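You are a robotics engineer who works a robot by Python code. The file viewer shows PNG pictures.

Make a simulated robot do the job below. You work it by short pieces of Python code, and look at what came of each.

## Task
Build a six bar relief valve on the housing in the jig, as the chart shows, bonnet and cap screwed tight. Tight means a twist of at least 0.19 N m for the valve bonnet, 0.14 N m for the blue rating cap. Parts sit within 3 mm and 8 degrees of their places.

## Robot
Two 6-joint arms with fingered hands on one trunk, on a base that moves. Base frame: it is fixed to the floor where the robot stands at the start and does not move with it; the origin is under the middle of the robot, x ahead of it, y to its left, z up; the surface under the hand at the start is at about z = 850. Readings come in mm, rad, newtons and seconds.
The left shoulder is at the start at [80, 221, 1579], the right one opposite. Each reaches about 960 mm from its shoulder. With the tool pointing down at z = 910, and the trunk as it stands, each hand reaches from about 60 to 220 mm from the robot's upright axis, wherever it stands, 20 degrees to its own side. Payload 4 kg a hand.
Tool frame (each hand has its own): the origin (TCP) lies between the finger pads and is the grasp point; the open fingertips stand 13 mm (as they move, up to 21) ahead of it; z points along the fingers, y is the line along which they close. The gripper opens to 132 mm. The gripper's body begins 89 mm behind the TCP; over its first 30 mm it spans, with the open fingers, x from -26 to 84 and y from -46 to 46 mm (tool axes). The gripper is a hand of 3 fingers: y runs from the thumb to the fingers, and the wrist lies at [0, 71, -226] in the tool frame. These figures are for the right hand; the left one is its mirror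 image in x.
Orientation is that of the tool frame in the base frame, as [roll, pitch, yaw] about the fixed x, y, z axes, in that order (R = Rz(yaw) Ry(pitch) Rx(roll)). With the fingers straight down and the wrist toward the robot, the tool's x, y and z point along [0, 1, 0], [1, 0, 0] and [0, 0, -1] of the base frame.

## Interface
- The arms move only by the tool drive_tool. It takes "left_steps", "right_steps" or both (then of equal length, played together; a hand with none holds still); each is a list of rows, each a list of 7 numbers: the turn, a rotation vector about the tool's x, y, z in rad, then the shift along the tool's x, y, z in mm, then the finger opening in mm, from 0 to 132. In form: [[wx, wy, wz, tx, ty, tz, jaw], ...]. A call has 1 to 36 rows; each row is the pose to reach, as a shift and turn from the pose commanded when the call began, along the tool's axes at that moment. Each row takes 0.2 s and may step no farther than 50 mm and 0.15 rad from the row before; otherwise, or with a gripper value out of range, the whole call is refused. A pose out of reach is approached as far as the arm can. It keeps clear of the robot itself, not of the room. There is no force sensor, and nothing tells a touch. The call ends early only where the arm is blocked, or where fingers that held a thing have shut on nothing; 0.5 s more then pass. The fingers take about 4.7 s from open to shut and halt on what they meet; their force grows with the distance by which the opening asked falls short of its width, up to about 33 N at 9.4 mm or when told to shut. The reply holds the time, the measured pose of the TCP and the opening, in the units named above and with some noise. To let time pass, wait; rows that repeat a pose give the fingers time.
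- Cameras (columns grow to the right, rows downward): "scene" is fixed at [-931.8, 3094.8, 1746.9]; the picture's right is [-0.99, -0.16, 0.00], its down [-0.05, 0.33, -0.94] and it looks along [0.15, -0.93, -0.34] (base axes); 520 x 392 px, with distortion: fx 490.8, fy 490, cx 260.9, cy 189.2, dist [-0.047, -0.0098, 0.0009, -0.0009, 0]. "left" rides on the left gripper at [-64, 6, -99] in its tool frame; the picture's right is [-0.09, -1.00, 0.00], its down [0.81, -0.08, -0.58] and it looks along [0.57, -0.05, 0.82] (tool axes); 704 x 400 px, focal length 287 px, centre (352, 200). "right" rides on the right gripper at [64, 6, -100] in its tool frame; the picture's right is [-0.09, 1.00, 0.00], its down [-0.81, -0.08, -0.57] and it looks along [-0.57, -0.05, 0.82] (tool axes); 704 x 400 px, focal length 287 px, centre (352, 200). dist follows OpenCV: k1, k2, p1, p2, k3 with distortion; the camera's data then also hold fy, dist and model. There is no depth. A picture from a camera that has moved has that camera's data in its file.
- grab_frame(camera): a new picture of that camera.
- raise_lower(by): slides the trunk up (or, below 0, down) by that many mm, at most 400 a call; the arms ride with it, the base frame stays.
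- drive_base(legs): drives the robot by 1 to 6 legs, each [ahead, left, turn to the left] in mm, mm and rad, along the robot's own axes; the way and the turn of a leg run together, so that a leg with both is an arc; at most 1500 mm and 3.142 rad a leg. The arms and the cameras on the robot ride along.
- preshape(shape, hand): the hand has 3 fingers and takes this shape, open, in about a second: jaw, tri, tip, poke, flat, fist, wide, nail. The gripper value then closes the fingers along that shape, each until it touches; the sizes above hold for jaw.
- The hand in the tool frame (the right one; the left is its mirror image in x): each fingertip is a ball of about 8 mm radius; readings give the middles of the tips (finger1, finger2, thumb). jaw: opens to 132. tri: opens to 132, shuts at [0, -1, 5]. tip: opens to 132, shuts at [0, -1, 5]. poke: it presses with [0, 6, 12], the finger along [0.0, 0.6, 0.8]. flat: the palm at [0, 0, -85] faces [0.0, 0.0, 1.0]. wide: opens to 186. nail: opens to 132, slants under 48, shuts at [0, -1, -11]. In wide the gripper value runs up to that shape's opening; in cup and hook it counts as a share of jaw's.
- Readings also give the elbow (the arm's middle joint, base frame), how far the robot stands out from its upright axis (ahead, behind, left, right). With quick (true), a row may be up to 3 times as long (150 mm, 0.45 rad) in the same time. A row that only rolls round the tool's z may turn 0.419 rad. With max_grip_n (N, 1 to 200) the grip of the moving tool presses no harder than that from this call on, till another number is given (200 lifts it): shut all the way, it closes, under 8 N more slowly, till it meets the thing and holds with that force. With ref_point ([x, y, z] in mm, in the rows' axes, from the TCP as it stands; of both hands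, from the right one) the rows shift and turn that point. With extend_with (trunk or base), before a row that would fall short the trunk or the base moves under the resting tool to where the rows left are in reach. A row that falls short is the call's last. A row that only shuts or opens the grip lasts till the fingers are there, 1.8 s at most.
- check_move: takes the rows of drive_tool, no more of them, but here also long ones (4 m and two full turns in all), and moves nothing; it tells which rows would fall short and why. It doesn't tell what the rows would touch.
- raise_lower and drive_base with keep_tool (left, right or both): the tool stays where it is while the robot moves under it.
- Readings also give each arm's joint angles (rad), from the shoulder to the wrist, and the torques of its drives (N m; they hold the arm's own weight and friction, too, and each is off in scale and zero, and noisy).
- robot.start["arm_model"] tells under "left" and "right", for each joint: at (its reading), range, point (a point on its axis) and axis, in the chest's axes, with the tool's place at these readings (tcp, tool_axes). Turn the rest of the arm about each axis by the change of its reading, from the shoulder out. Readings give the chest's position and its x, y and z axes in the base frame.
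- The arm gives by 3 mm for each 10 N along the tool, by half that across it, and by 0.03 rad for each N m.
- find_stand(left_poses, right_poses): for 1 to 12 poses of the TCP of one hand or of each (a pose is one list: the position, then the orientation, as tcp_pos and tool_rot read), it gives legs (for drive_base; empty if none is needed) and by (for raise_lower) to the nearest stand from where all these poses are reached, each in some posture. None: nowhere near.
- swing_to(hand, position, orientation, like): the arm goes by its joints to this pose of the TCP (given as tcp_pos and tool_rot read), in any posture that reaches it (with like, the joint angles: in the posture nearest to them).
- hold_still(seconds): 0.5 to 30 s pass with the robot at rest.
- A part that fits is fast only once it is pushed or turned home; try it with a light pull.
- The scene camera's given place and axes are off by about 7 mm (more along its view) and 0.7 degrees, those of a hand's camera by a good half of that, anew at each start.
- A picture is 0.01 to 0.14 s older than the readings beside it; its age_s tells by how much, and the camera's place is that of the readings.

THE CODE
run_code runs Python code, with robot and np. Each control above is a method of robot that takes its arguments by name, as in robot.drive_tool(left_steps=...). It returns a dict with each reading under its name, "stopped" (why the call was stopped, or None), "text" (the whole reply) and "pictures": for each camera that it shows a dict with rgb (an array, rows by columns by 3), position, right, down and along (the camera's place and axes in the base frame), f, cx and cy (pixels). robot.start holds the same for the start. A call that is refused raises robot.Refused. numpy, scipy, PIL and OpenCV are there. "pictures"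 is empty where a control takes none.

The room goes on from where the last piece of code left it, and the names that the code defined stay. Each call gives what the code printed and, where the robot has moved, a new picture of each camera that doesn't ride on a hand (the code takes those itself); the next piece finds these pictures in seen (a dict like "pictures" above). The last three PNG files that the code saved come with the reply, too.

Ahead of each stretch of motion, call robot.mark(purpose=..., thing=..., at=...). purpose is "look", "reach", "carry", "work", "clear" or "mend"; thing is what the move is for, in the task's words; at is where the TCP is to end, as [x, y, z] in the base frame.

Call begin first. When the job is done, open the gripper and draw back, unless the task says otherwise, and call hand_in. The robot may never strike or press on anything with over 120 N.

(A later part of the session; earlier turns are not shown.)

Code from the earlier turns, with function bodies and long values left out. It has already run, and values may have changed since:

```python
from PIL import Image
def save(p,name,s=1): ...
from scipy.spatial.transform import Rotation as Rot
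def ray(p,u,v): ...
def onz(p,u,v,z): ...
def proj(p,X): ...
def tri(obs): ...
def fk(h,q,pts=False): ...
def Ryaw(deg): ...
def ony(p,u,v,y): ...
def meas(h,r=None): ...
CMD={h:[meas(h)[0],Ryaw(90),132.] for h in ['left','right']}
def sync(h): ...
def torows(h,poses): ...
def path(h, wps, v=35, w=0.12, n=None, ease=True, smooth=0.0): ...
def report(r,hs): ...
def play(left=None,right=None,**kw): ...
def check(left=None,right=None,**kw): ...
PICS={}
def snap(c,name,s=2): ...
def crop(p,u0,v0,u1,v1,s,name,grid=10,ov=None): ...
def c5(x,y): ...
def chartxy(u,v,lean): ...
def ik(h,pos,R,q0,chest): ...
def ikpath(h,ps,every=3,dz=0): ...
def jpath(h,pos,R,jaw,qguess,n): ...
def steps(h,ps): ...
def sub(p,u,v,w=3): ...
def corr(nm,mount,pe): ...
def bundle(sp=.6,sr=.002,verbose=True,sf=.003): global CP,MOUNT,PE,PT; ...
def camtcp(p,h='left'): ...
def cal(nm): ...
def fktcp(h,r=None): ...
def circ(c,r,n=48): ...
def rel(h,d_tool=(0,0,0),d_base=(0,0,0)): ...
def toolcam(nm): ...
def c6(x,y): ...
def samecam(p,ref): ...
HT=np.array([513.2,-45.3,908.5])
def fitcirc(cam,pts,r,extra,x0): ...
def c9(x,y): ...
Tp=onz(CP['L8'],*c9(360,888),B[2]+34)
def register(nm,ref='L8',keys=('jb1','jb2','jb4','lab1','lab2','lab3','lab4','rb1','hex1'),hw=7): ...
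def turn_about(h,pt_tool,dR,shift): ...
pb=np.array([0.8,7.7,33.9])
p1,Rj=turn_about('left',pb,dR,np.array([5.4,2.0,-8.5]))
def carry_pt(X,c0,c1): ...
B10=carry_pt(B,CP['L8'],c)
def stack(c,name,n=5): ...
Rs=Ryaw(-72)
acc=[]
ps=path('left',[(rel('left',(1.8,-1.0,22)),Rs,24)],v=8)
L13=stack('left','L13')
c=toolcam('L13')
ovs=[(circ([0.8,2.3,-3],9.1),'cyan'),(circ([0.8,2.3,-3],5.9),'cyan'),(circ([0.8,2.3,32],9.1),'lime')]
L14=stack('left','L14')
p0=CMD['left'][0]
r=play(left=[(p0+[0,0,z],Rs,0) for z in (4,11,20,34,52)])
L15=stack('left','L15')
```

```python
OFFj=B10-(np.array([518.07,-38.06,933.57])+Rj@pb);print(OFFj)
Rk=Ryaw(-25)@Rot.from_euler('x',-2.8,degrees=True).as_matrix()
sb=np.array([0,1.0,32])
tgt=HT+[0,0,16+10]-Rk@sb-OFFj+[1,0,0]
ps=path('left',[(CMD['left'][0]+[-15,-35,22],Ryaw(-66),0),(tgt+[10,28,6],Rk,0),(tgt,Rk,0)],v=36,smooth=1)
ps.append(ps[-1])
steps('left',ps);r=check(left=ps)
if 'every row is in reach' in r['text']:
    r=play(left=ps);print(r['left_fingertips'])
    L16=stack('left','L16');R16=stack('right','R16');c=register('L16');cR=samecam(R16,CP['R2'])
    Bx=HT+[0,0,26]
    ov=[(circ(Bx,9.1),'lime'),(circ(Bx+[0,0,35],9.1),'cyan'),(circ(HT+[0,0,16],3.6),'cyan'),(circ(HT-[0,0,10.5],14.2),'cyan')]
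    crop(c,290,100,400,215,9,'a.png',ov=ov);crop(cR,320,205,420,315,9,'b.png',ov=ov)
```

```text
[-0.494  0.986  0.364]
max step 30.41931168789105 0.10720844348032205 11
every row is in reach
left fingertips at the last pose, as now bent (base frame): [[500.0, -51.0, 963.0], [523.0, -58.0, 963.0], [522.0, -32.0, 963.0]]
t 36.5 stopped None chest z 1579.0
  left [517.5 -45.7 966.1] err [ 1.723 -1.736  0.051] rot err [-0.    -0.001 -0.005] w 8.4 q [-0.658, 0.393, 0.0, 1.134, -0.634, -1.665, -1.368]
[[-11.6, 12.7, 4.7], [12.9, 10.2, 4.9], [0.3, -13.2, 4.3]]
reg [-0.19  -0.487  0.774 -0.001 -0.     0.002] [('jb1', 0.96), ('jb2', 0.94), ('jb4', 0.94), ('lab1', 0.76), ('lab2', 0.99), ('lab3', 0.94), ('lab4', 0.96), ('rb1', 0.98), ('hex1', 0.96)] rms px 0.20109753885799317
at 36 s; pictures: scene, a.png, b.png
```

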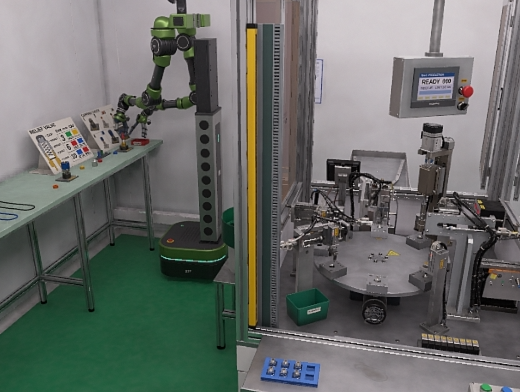

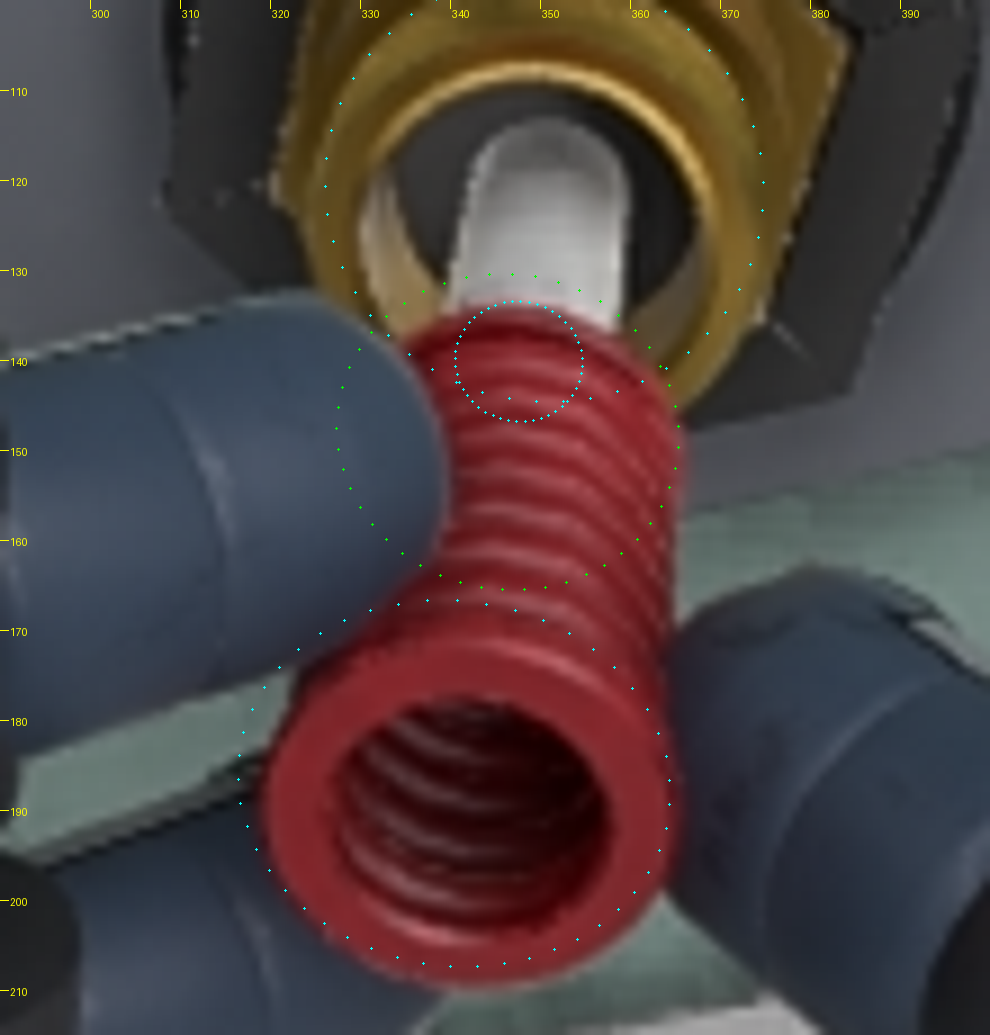

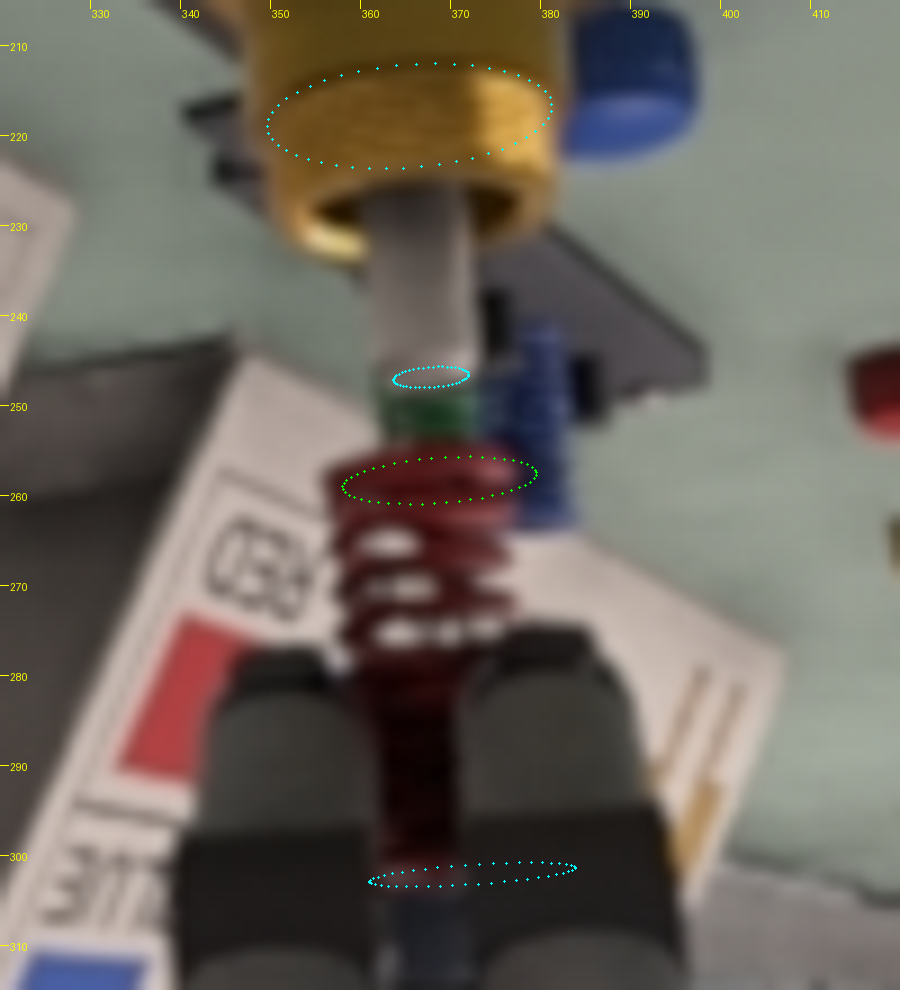

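```python
G=carry_pt(Tp,CP['L8'],CP['L16']);print('groove',Ryaw(-25).T@(G-HT),proj(cR,G))
def c9b(x,y): return 290+x/9,100+y/9
for z in [33,34,35,36]:
    X=onz(CP['L16'],*c9b(472,815),HT[2]+26+z);print(z,Ryaw(-25).T@(X-HT),proj(cR,X))
Sb=fitcirc(CP['L16'],[c9b(*a) for a in [(405,345),(450,315),(520,303),(600,325),(660,375),(686,450)]],9.1,[(cR,(366.5,257.8),0)],HT+[0,0,26]);print(Ryaw(-25).T@(Sb-HT))
im=crop(cR,335,220,400,315,12,None,ov=[(np.array([Sb+[0,0,z] for z in range(-25,40,2)]),'lime')])
a=(np.array(im)/255.)**0.6*255;Image.fromarray(a.astype(np.uint8)).save('b.png')
```

```text
groove [  3.999   4.363 -56.018] [[366.729 295.391]]
33 [  2.37   -0.766 -59.   ] [[369.315 299.885]]
34 [  1.712  -0.801 -60.   ] [[370.243 301.152]]
35 [  1.055  -0.835 -61.   ] [[371.175 302.424]]
36 [  0.397  -0.869 -62.   ] [[372.11 303.7 ]]
res [-0.11  0.05  0.06 -0.    0.05 -0.1   0.03 -0.02]
[  1.923  -0.729 -25.071]
at 36 s; pictures: b.png
```

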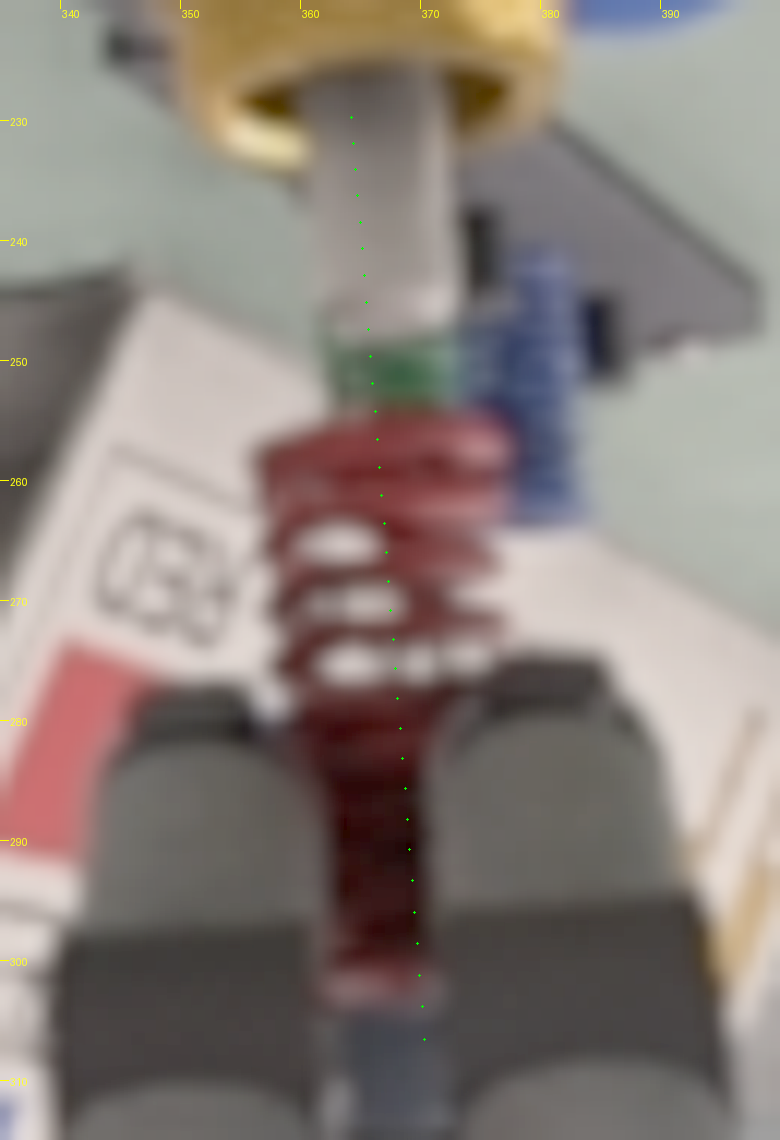

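```python
d=Ryaw(-25)@np.array([-1.5,0.45,0]);p0=CMD['left'][0]+d
r=play(left=[(p0+[0,0,-z],Rk,0) for z in (3,6)])
L17=stack('left','L17');R17=stack('right','R17');c=register('L17');cR=samecam(R17,CP['R2'])
Bx=carry_pt(Sb,CP['L16'],c);print(Ryaw(-25).T@(Bx-HT))
ov=[(circ(Bx,9.1),'lime'),(circ(Bx+[0,0,35],9.1),'cyan'),(circ(HT+[0,0,16],3.6),'cyan'),(circ(HT-[0,0,10.5],14.2),'cyan')]
crop(c,290,100,400,215,9,'a.png',ov=ov);crop(cR,320,205,420,315,9,'b.png',ov=ov)
```

```text
t 37.6 stopped None chest z 1579.0
  left [516.  -45.  960.5] err [ 1.773 -1.262  0.451] rot err [-0.    -0.001 -0.005] w 8.4 q [-0.661, 0.391, 0.0, 1.126, -0.632, -1.656, -1.36]
reg [-0.953 -0.715  0.652 -0.002  0.001 -0.001] [('jb1', 0.92), ('jb2', 0.95), ('jb4', 0.92), ('lab1', 0.98), ('lab2', 0.98), ('lab3', 0.95), ('lab4', 0.97), ('rb1', 0.99), ('hex1', 0.97)] rms px 0.17206763427012448
[  0.429   0.447 -20.815]
at 38 s; pictures: scene, a.png, b.png
```

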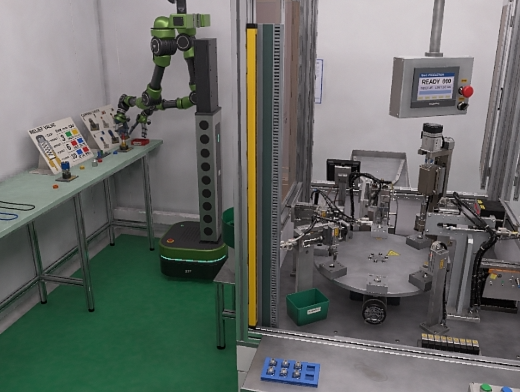

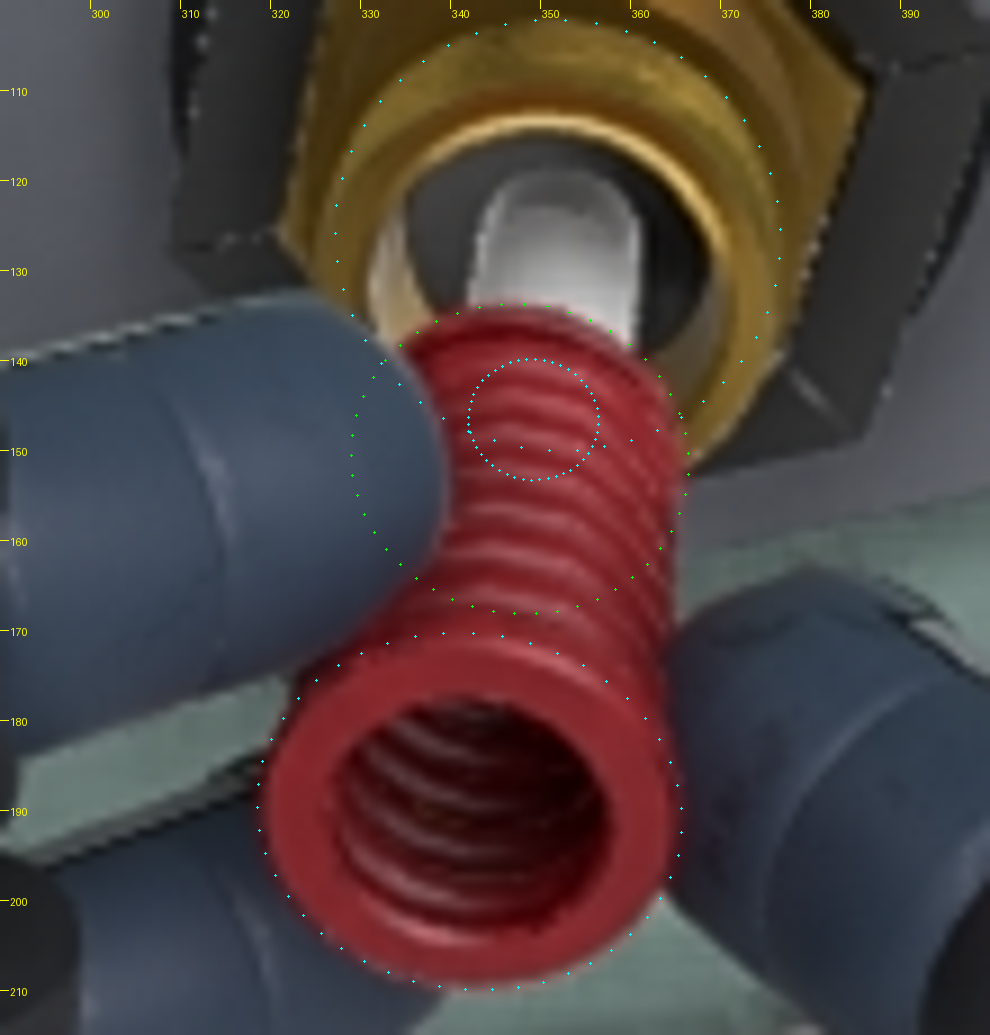

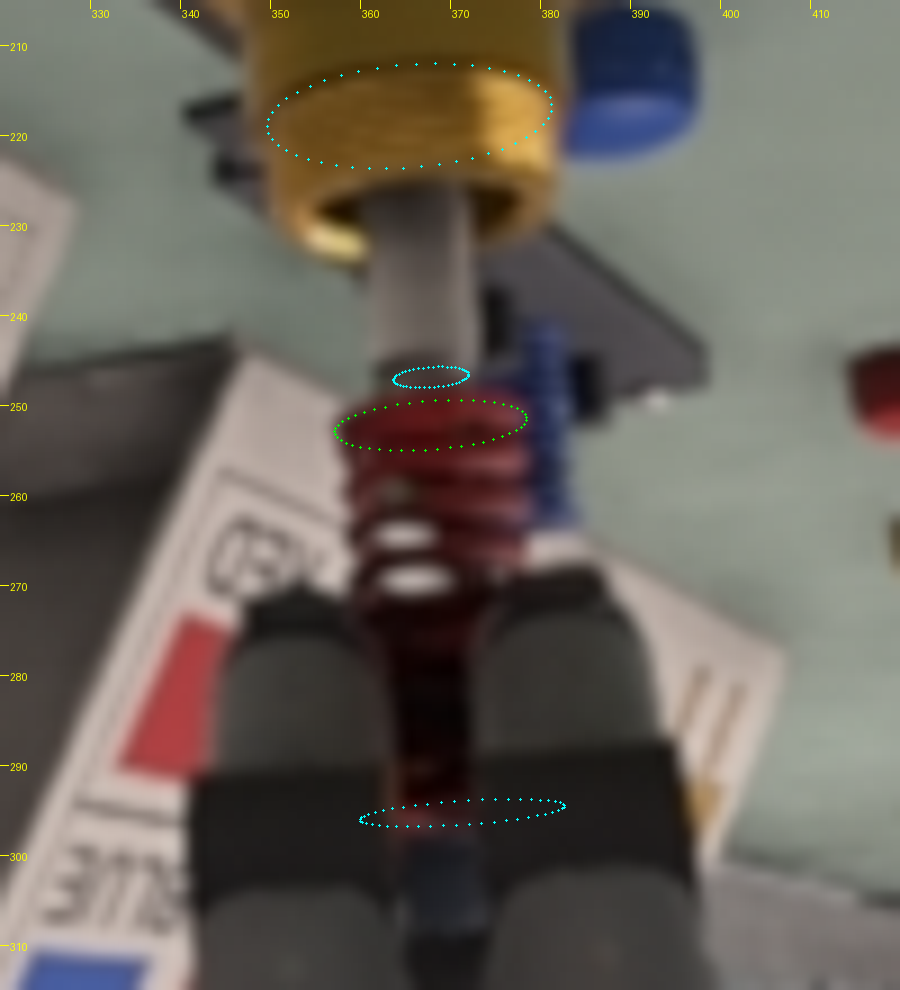

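```python
d=Ryaw(-25)@np.array([-0.1,-0.6,0]);p0=CMD['left'][0]+d
r=play(left=[(p0+[0,0,-z],Rk,0) for z in (2,5,9,14,20,25)])
L18=stack('left','L18');R18=stack('right','R18');c=register('L18');cR=samecam(R18,CP['R2'])
Bx=carry_pt(Sb,CP['L16'],c);print(Ryaw(-25).T@(Bx-HT))
ov=[(circ(Bx,9.1),'lime'),(circ(Bx+[0,0,35],9.1),'cyan'),(circ(HT+[0,0,16],3.6),'cyan'),(circ(HT-[0,0,10.5],14.2),'cyan')]
crop(c,290,100,400,215,9,'a.png',ov=ov);crop(cR,320,205,420,315,9,'b.png',ov=ov)
```

```text
t 39.2 stopped None chest z 1579.0
  left [516.6 -42.3 936.4] err [2.21  0.852 1.351] rot err [-0.    -0.001 -0.005] w 8.4 q [-0.66, 0.401, 0.0, 1.04, -0.63, -1.595, -1.316]
reg [-0.49  -1.646  1.055 -0.002  0.     0.   ] [('jb1', 0.94), ('jb2', 0.94), ('jb4', 0.96), ('lab1', 0.98), ('lab2', 0.99), ('lab3', 0.95), ('lab4', 0.98), ('rb1', 0.98), ('hex1', 0.97)] rms px 0.14697639277091162
[-1.028 -0.666  2.666]
at 39 s; pictures: scene, a.png, b.png
```

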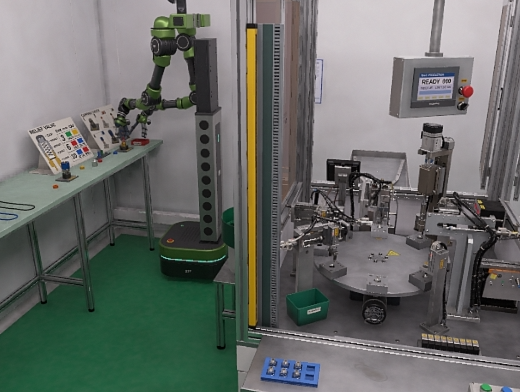

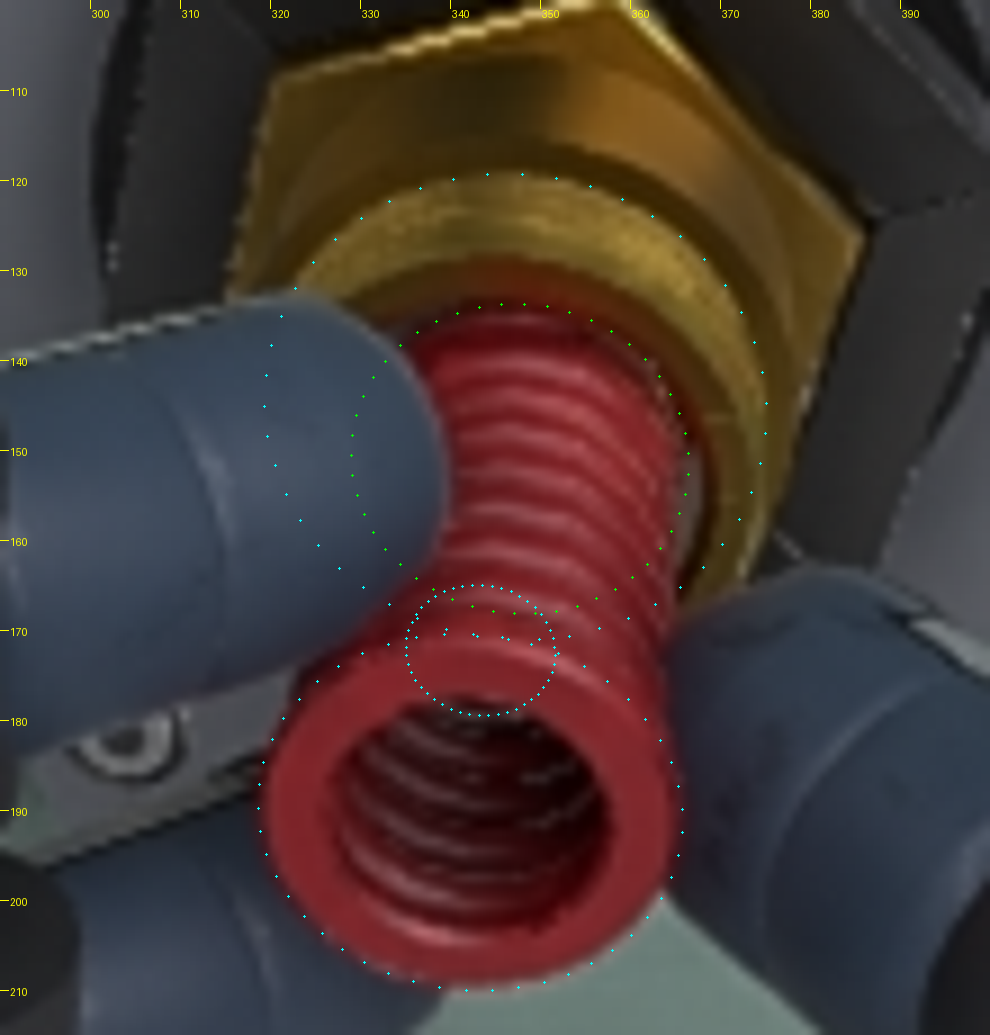

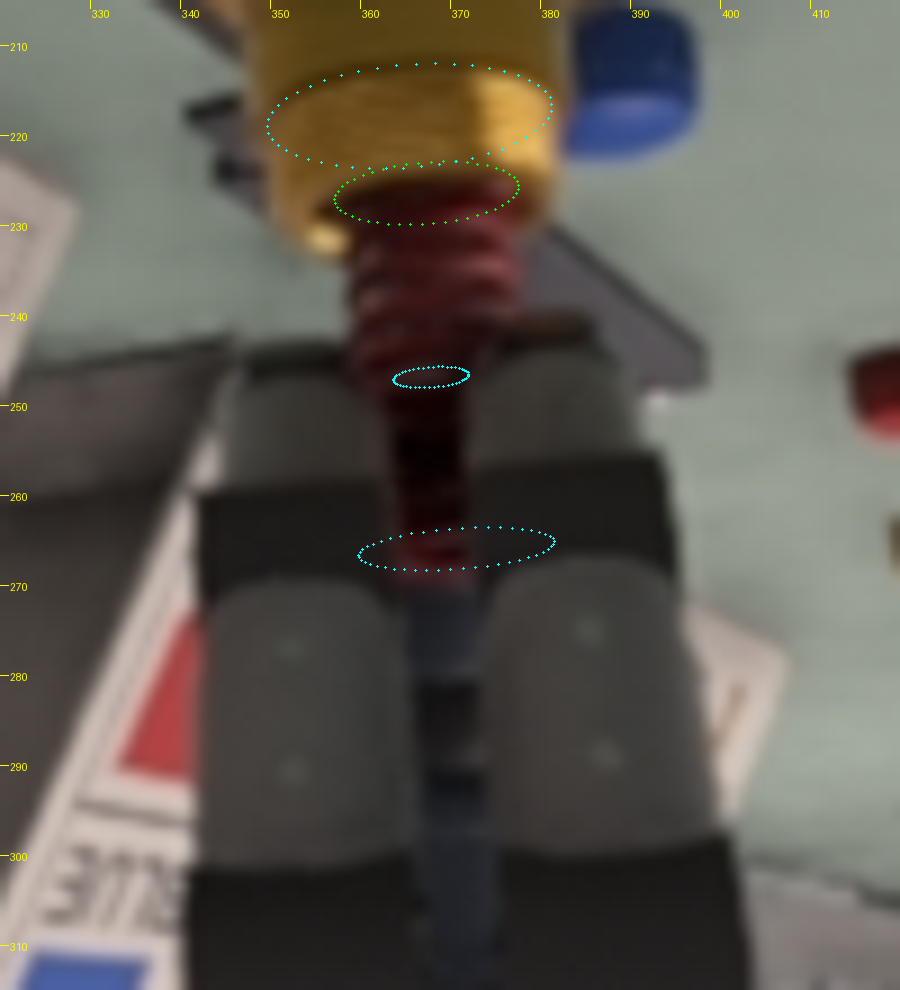

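```python
d=Ryaw(-25)@np.array([0.9,0.3,0]);p0=CMD['left'][0]+d
r=play(left=[(p0+[0,0,-z],Rk,0) for z in (4,7.3)])
p0=CMD['left'][0]
robot.mark(purpose='clear',thing='red spring',at=(p0+[0,0,25]).round(1).tolist())
r=play(left=[(p0,Rk,28)])
L19=stack('left','L19');R19=stack('right','R19');c=register('L19');cR=samecam(R19,CP['R2'])
ov=[(circ(HT+[0,0,24.6],9.1),'cyan'),(circ(HT+[0,0,16],3.6),'cyan'),(circ(HT-[0,0,10.5],14.2),'cyan')]
crop(c,290,100,400,215,9,'a.png',ov=ov);crop(cR,320,205,420,315,9,'b.png',ov=ov)
```

```text
t 40.0 stopped None chest z 1579.0
  left [515.2 -43.7 930.6] err [0.121 0.104 2.851] rot err [-0.    -0.001 -0.005] w 8.4 q [-0.66, 0.41, 0.0, 1.009, -0.63, -1.578, -1.302]
t 41.2 stopped None chest z 1579.0
  left [515.  -43.6 930.5] err [-0.079  0.204  2.751] rot err [-0.    -0.001 -0.005] w 27.6 q [-0.66, 0.41, 0.0, 1.009, -0.63, -1.576, -1.302]
reg [-0.244 -1.683 -0.021 -0.001 -0.001 -0.   ] [('jb1', 0.95), ('jb2', 0.93), ('jb4', 0.95), ('lab1', 0.98), ('lab2', 0.98), ('lab3', 0.95), ('lab4', 0.97), ('rb1', 0.97), ('hex1', 0.95)] rms px 0.21703752512439556
at 41 s; pictures: scene, a.png, b.png
```

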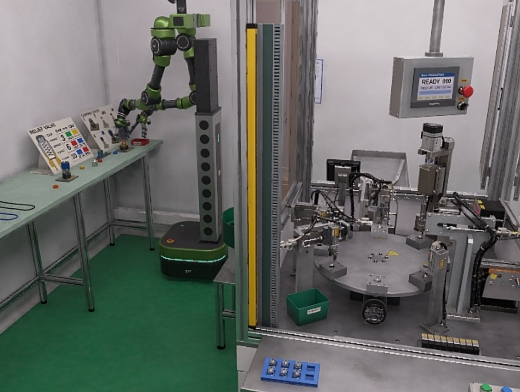

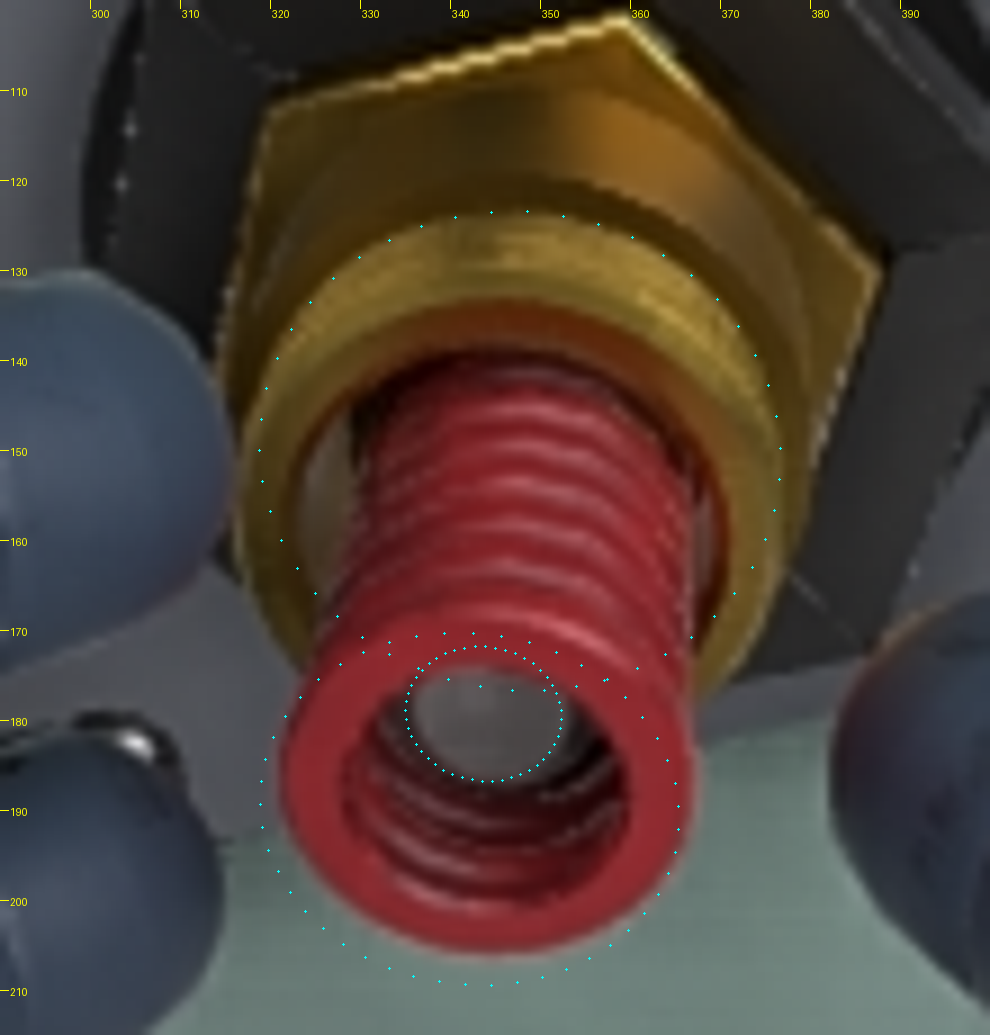

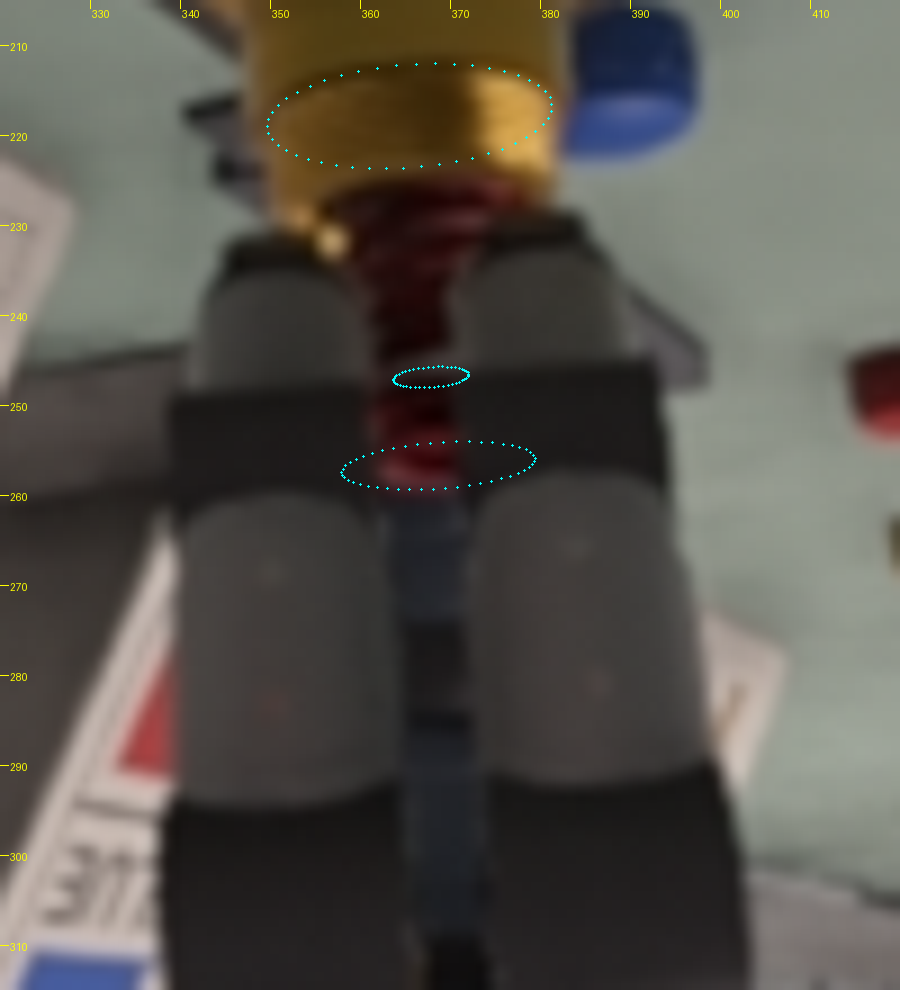

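```python
BT=PT['bontop'].copy()
crop(CP['L3'],20,0,210,100,7,'c.png',ov=[(circ(BT,8.6),'cyan'),(circ(BT-[0,0,7.7],15),'red'),(circ(BT-[0,0,11],18.3),'lime'),(circ(BT-[0,0,46],18.3),'lime')])
Rb=Ryaw(150)
gb=BT-Rb@[0.8,1.3,-17]
p0=CMD['left'][0];OFF=np.array([1,0,1.5])
def yawpath(h,pts,y0,y1,n,j1,R0=None,delay=0,smooth=.6):
    ps=path(h,[(p,CMD[h][1],j1) for p in pts],n=n,v=30,smooth=smooth)
    ws=np.ones(n);ws[:delay]=0;ws[delay]=ws[-1]=.5;ss=np.cumsum(ws)/ws.sum()
    tl=Rot.from_matrix(Ryaw(y0).T@CMD[h][1]).as_rotvec();t1=np.zeros(3) if R0 is None else R0
    return [(p,Ryaw(y0+(y1-y0)*s)@Rot.from_rotvec(tl*(1-s)+t1*s).as_matrix(),j) for (p,_,j),s in zip(ps,ss)]
ps=yawpath('left',[p0+[0,0,26],p0+[8,60,24],[535,200,930],gb-OFF+[0,-20,46],gb-OFF+[0,0,36]],-25,150,24,52,delay=1)
steps('left',ps);ikpath('left',ps,2)
r=check(left=ps+[(gb-OFF,Rb,52)])
```

```text
max step 18.279491224747005 0.1388507496202989 24
0 [515. -44. 937.] [-0.66  0.41  1.03 -0.63 -1.6  -1.31] 0.0
2 [518. -24. 953.] [-0.62  0.41  1.08 -0.6  -1.74 -1.21] 0.0
4 [522.  12. 952.] [-0.54  0.41  1.08 -0.55 -1.85 -1.03] 0.0
6 [525.  48. 948.] [-0.46  0.41  1.06 -0.48 -1.93 -0.85] 0.0
8 [528.  84. 944.] [-0.37  0.41  1.05 -0.39 -2.   -0.66] 0.0
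9 [529. 103. 942.] [-0.32  0.41  1.03 -0.34 -2.01 -0.57] 5.3
10 [530. 121. 939.] [-0.27  0.42  1.   -0.28 -2.01 -0.47] 10.2
11 [531. 139. 937.] [-0.22  0.43  0.97 -0.23 -2.01 -0.37] 13.7
12 [532. 157. 935.] [-0.17  0.44  0.93 -0.17 -2.01 -0.27] 15.9
13 [533. 175. 933.] [-0.12  0.46  0.9  -0.11 -2.01 -0.17] 16.6
14 [534. 193. 931.] [-0.07  0.47  0.87 -0.04 -2.01 -0.07] 16.2
15 [535. 211. 929.] [-0.02  0.47  0.86  0.02 -2.01  0.02] 15.2
16 [535. 230. 928.] [ 0.04  0.47  0.87  0.08 -2.01  0.12] 13.6
17 [536. 248. 927.] [ 0.09  0.46  0.88  0.14 -2.01  0.22] 10.9
18 [536. 266. 926.] [ 0.14  0.46  0.89  0.2  -2.01  0.31] 7.1
19 [536. 284. 925.] [ 0.19  0.45  0.91  0.26 -2.01  0.4 ] 2.0
20 [536. 303. 924.] [ 0.24  0.45  0.91  0.31 -1.99  0.49] 0.0
22 [537. 338. 917.] [ 0.34  0.47  0.86  0.42 -1.9   0.66] 0.0
23 [537. 346. 913.] [ 0.36  0.48  0.84  0.44 -1.86  0.69] 0.0
left hand would fall short: row 10, 11, 12, 13, 14, 15, 16, 17, 18, 19, 20, 21, 22, 23, 24 (row 10: joint 5 at its end (1 is at the shoulder); short by 9.0 mm and 0.07 rad; another posture of the arm reaches the last pose; with extend_with the robot looks for a place from which the rows are in reach)
left fingertips at the last pose, as now bent (base frame): [[560.0, 359.0, 873.0], [539.0, 371.0, 873.0], [527.0, 326.0, 874.0]]
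at 41 s; pictures: scene, c.png
```

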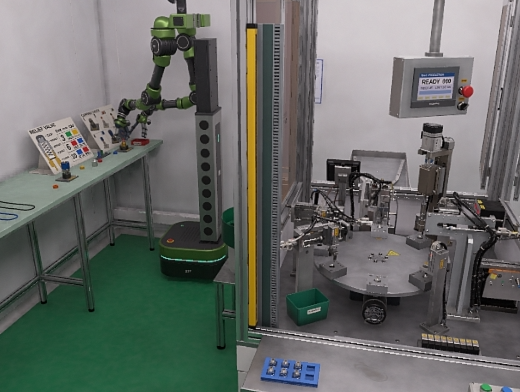

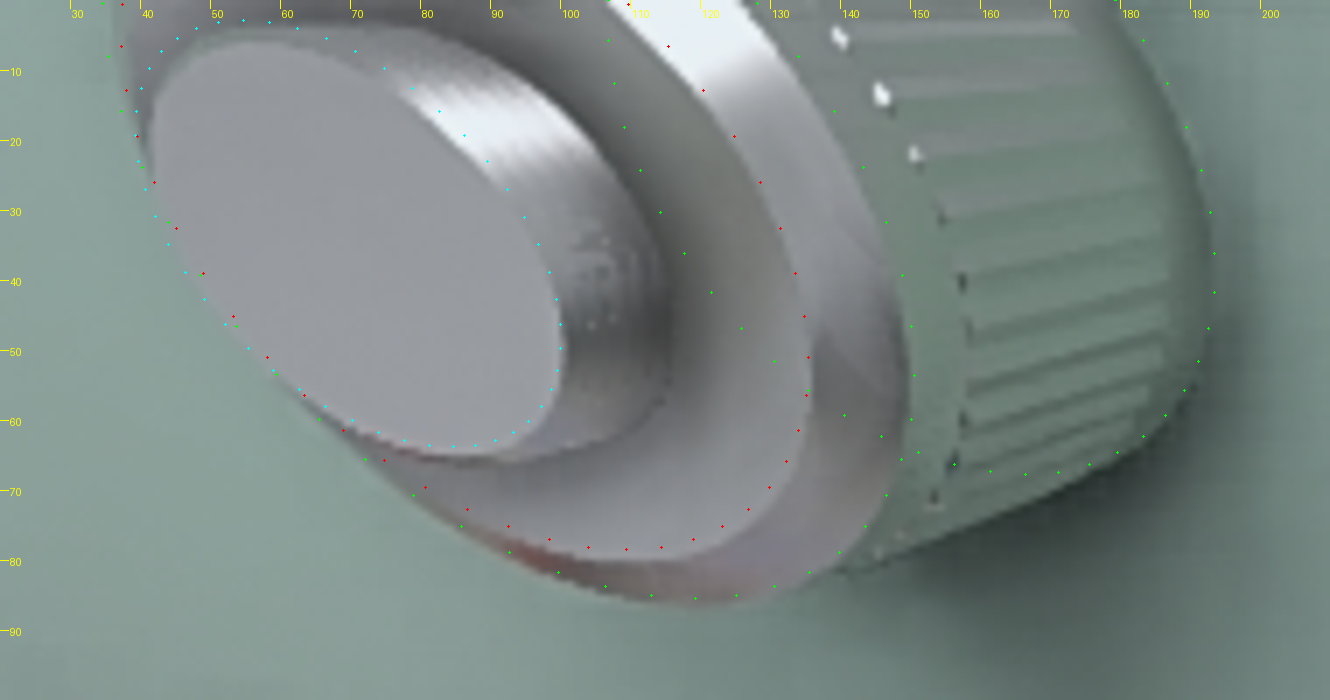

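```python
ps=yawpath('left',[p0+[0,0,26],p0+[16,60,24],[556,130,936],[561,200,930],[555,270,926],gb-OFF+[4,-20,46],gb-OFF+[0,0,36]],-25,150,24,52,delay=1)
steps('left',ps);ikpath('left',ps,4)
r=check(left=ps+[(gb-OFF,Rb,52)])
if 'every row is in reach' in r['text']:
    robot.mark(purpose='reach',thing='valve bonnet',at=gb.round(1).tolist())
    r=play(left=ps);print(r['left_fingertips'])
    L20=stack('left','L20');c=cal('L20');save(L20,'l.png',2)
    T,R=L20['left_pose'];print(T,gb+[0,0,36],R.T@(BT-T))
    def bon(BT,s=1): return [(circ(BT,8.6),'cyan'),(circ(BT-[0,0,7.7*s],15),'red'),(circ(BT-[0,0,11*s],18.3),'lime'),(circ(BT-[0,0,46*s],18.3),'lime')]
    crop(c,260,90,450,240,7,'a.png',ov=bon(BT))
    R20=stack('right','R20');crop(samecam(R20,CP['R2']),320,195,420,295,9,'b.png',ov=[(circ(HT+[0,0,23],9.1),'cyan')])
```

```text
max step 18.5621838882083 0.1388507496202989 24
0 [515. -44. 937.] [-0.66  0.41  1.03 -0.63 -1.6  -1.31] 0.0
4 [530.  12. 952.] [-0.54  0.43  1.04 -0.55 -1.83 -1.03] 0.0
8 [546.  84. 942.] [-0.36  0.47  0.94 -0.39 -1.96 -0.66] 0.0
12 [558. 156. 934.] [-0.17  0.52  0.83 -0.17 -2.01 -0.27] 0.7
13 [559. 175. 932.] [-0.12  0.53  0.8  -0.11 -2.01 -0.17] 1.5
14 [560. 193. 931.] [-0.07  0.54  0.79 -0.05 -2.01 -0.07] 1.3
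15 [560. 212. 929.] [-0.01  0.54  0.78  0.02 -2.01  0.02] 1.0
16 [558. 230. 928.] [ 0.04  0.53  0.79  0.08 -2.01  0.12] 0.5
20 [547. 303. 924.] [ 0.24  0.49  0.84  0.31 -1.96  0.49] 0.0
23 [537. 346. 913.] [ 0.36  0.48  0.84  0.44 -1.86  0.69] 0.0
left hand would fall short: row 15, 16, 17, 18 (row 15: joint 5 at its end (1 is at the shoulder); short by 10.0 mm and 0.07 rad; another posture of the arm reaches the last pose; with extend_with the robot looks for a place from which the rows are in reach)
left fingertips at the last pose, as now bent (base frame): [[560.0, 359.0, 873.0], [539.0, 371.0, 873.0], [527.0, 326.0, 874.0]]
at 41 s; pictures: scene
```

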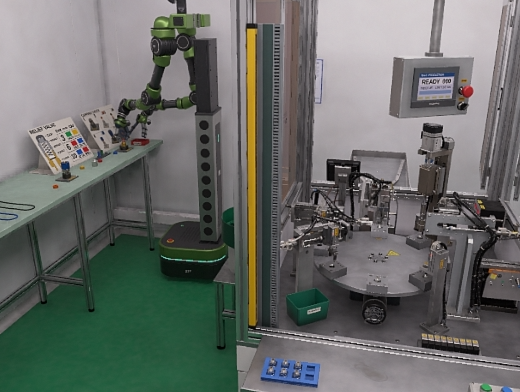

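```python
ps=yawpath('left',[p0+[0,0,26],p0+[26,60,22],[570,110,934],[582,190,925],[573,270,923],gb-OFF+[10,-18,44],gb-OFF+[0,0,36]],-25,150,24,52,delay=1)
steps('left',ps);ikpath('left',ps,4)
r=check(left=ps+[(gb-OFF,Rb,52)])
def bon(BT,s=1): return [(circ(BT,8.6),'cyan'),(circ(BT-[0,0,7.7*s],15),'red'),(circ(BT-[0,0,11*s],18.3),'lime'),(circ(BT-[0,0,46*s],18.3),'lime')]
if 'every row is in reach' in r['text']:
    robot.mark(purpose='reach',thing='valve bonnet',at=gb.round(1).tolist())
    r=play(left=ps);print(r['left_fingertips'])
    L20=stack('left','L20');c=cal('L20');save(L20,'l.png',2)
    T,R=L20['left_pose'];print(T,gb+[0,0,36],R.T@(BT-T))
    crop(c,260,90,450,240,7,'a.png',ov=bon(BT))
    R20=stack('right','R20');crop(samecam(R20,CP['R2']),320,195,420,295,9,'b.png',ov=[(circ(HT+[0,0,23],9.1),'cyan')])
```

```text
max step 19.06603897240394 0.1388507496202989 24
0 [515. -44. 937.] [-0.66  0.41  1.03 -0.63 -1.6  -1.31] 0.0
4 [539.  11. 950.] [-0.53  0.46  0.99 -0.55 -1.81 -1.03] 0.0
8 [562.  83. 939.] [-0.35  0.54  0.82 -0.39 -1.91 -0.64] 0.0
12 [577. 157. 929.] [-0.16  0.62  0.64 -0.16 -1.92 -0.26] 0.0
16 [577. 232. 924.] [ 0.04  0.64  0.59  0.07 -1.91  0.11] 0.0
20 [557. 305. 922.] [ 0.24  0.55  0.75  0.31 -1.92  0.47] 0.0
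23 [537. 346. 913.] [ 0.36  0.48  0.84  0.44 -1.86  0.69] 0.0
every row is in reach
left fingertips at the last pose, as now bent (base frame): [[560.0, 359.0, 873.0], [539.0, 371.0, 873.0], [527.0, 326.0, 874.0]]
t 47.0 stopped None chest z 1578.8
  left [536.9 346.7 914.4] err [0.248 0.886 1.661] rot err [-0.007 -0.003 -0.005] w 51.7 q [0.365, 0.466, 0.0, 0.864, 0.442, -1.878, 0.689]
[[-11.6, 33.9, 6.3], [12.3, 33.1, 5.0], [-0.2, -35.7, 4.7]]
[538.241 347.071 915.148] [537.652 345.814 914.239] [ 0.801  0.005 19.904]
at 47 s; pictures: scene, l.png, a.png, b.png
```

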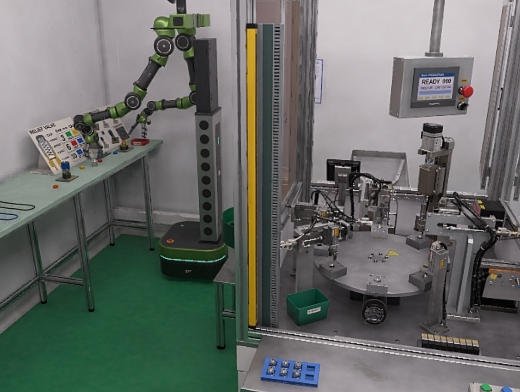

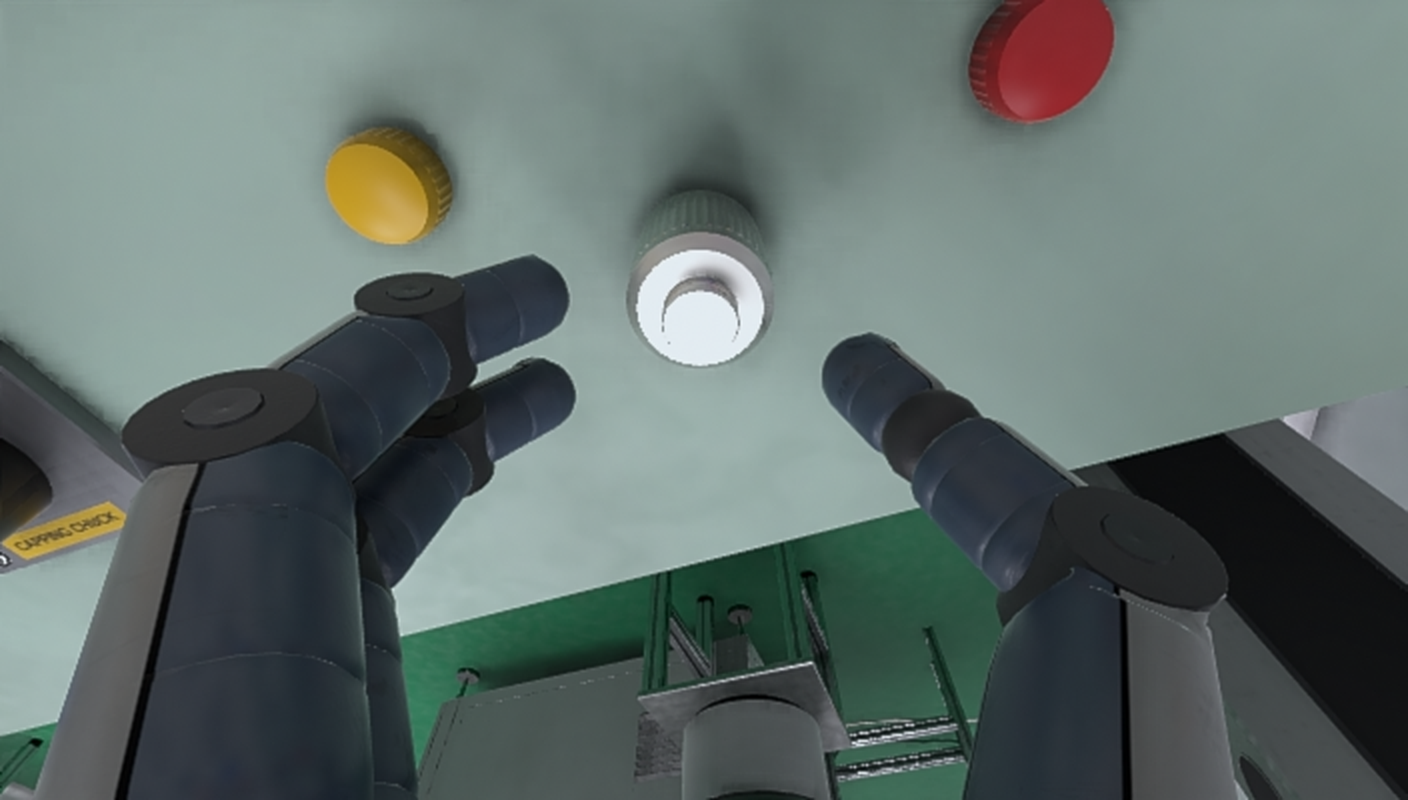

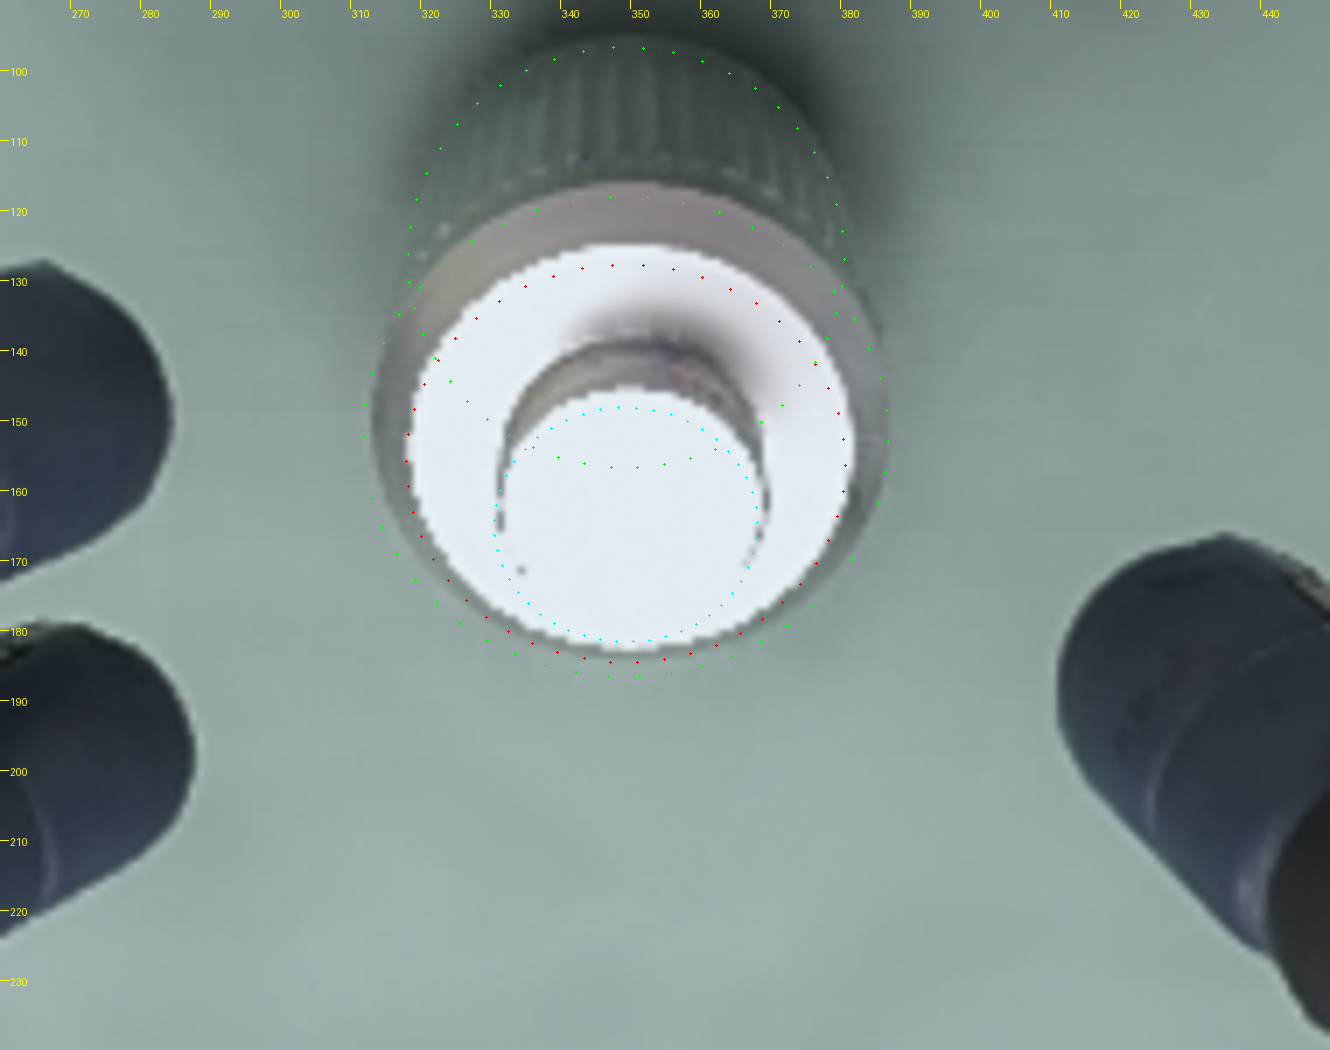

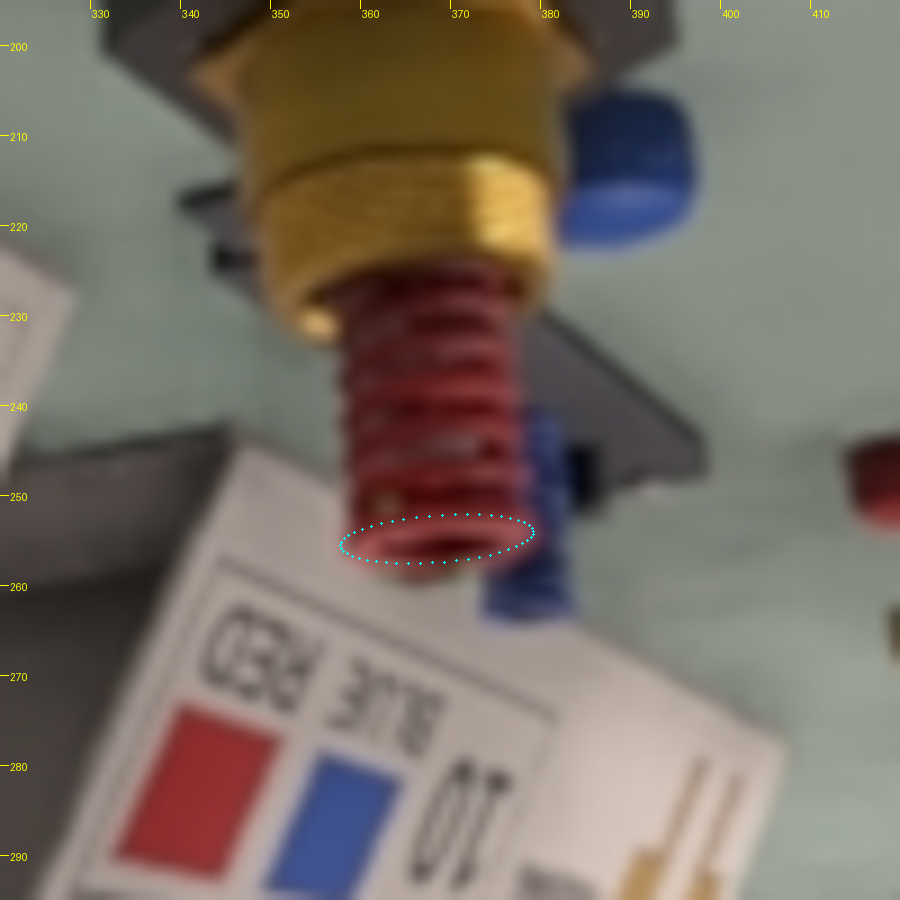

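```python
Ec=Rot.from_rotvec([0.0035,0.0025,0]).as_matrix()
Rb=Ec@Ryaw(150)
ps=path('left',[(rel('left',(-1.2,-1.5,36.9)),Rb,46)],v=11)
r=play(left=ps)
L21=stack('left','L21');print(L21['left_pose'][0],r['left_fingertips'])
crop(toolcam('L21'),260,100,450,260,7,'a.png',ov=bon(np.array([0.8,1.3,-17]),-1))
```

```text
t 48.6 stopped None chest z 1578.8
  left [537.8 344.4 876.7] err [0.859 0.485 0.861] rot err [-0.002 -0.001 -0.003] w 44.8 q [0.356, 0.555, 0.0, 0.586, 0.422, -1.703, 0.62]
[539.159 344.301 875.724] [[-12.4, 29.9, 5.3], [11.8, 32.8, 5.2], [-0.2, -32.3, 5.4]]
at 49 s; pictures: scene, a.png
```

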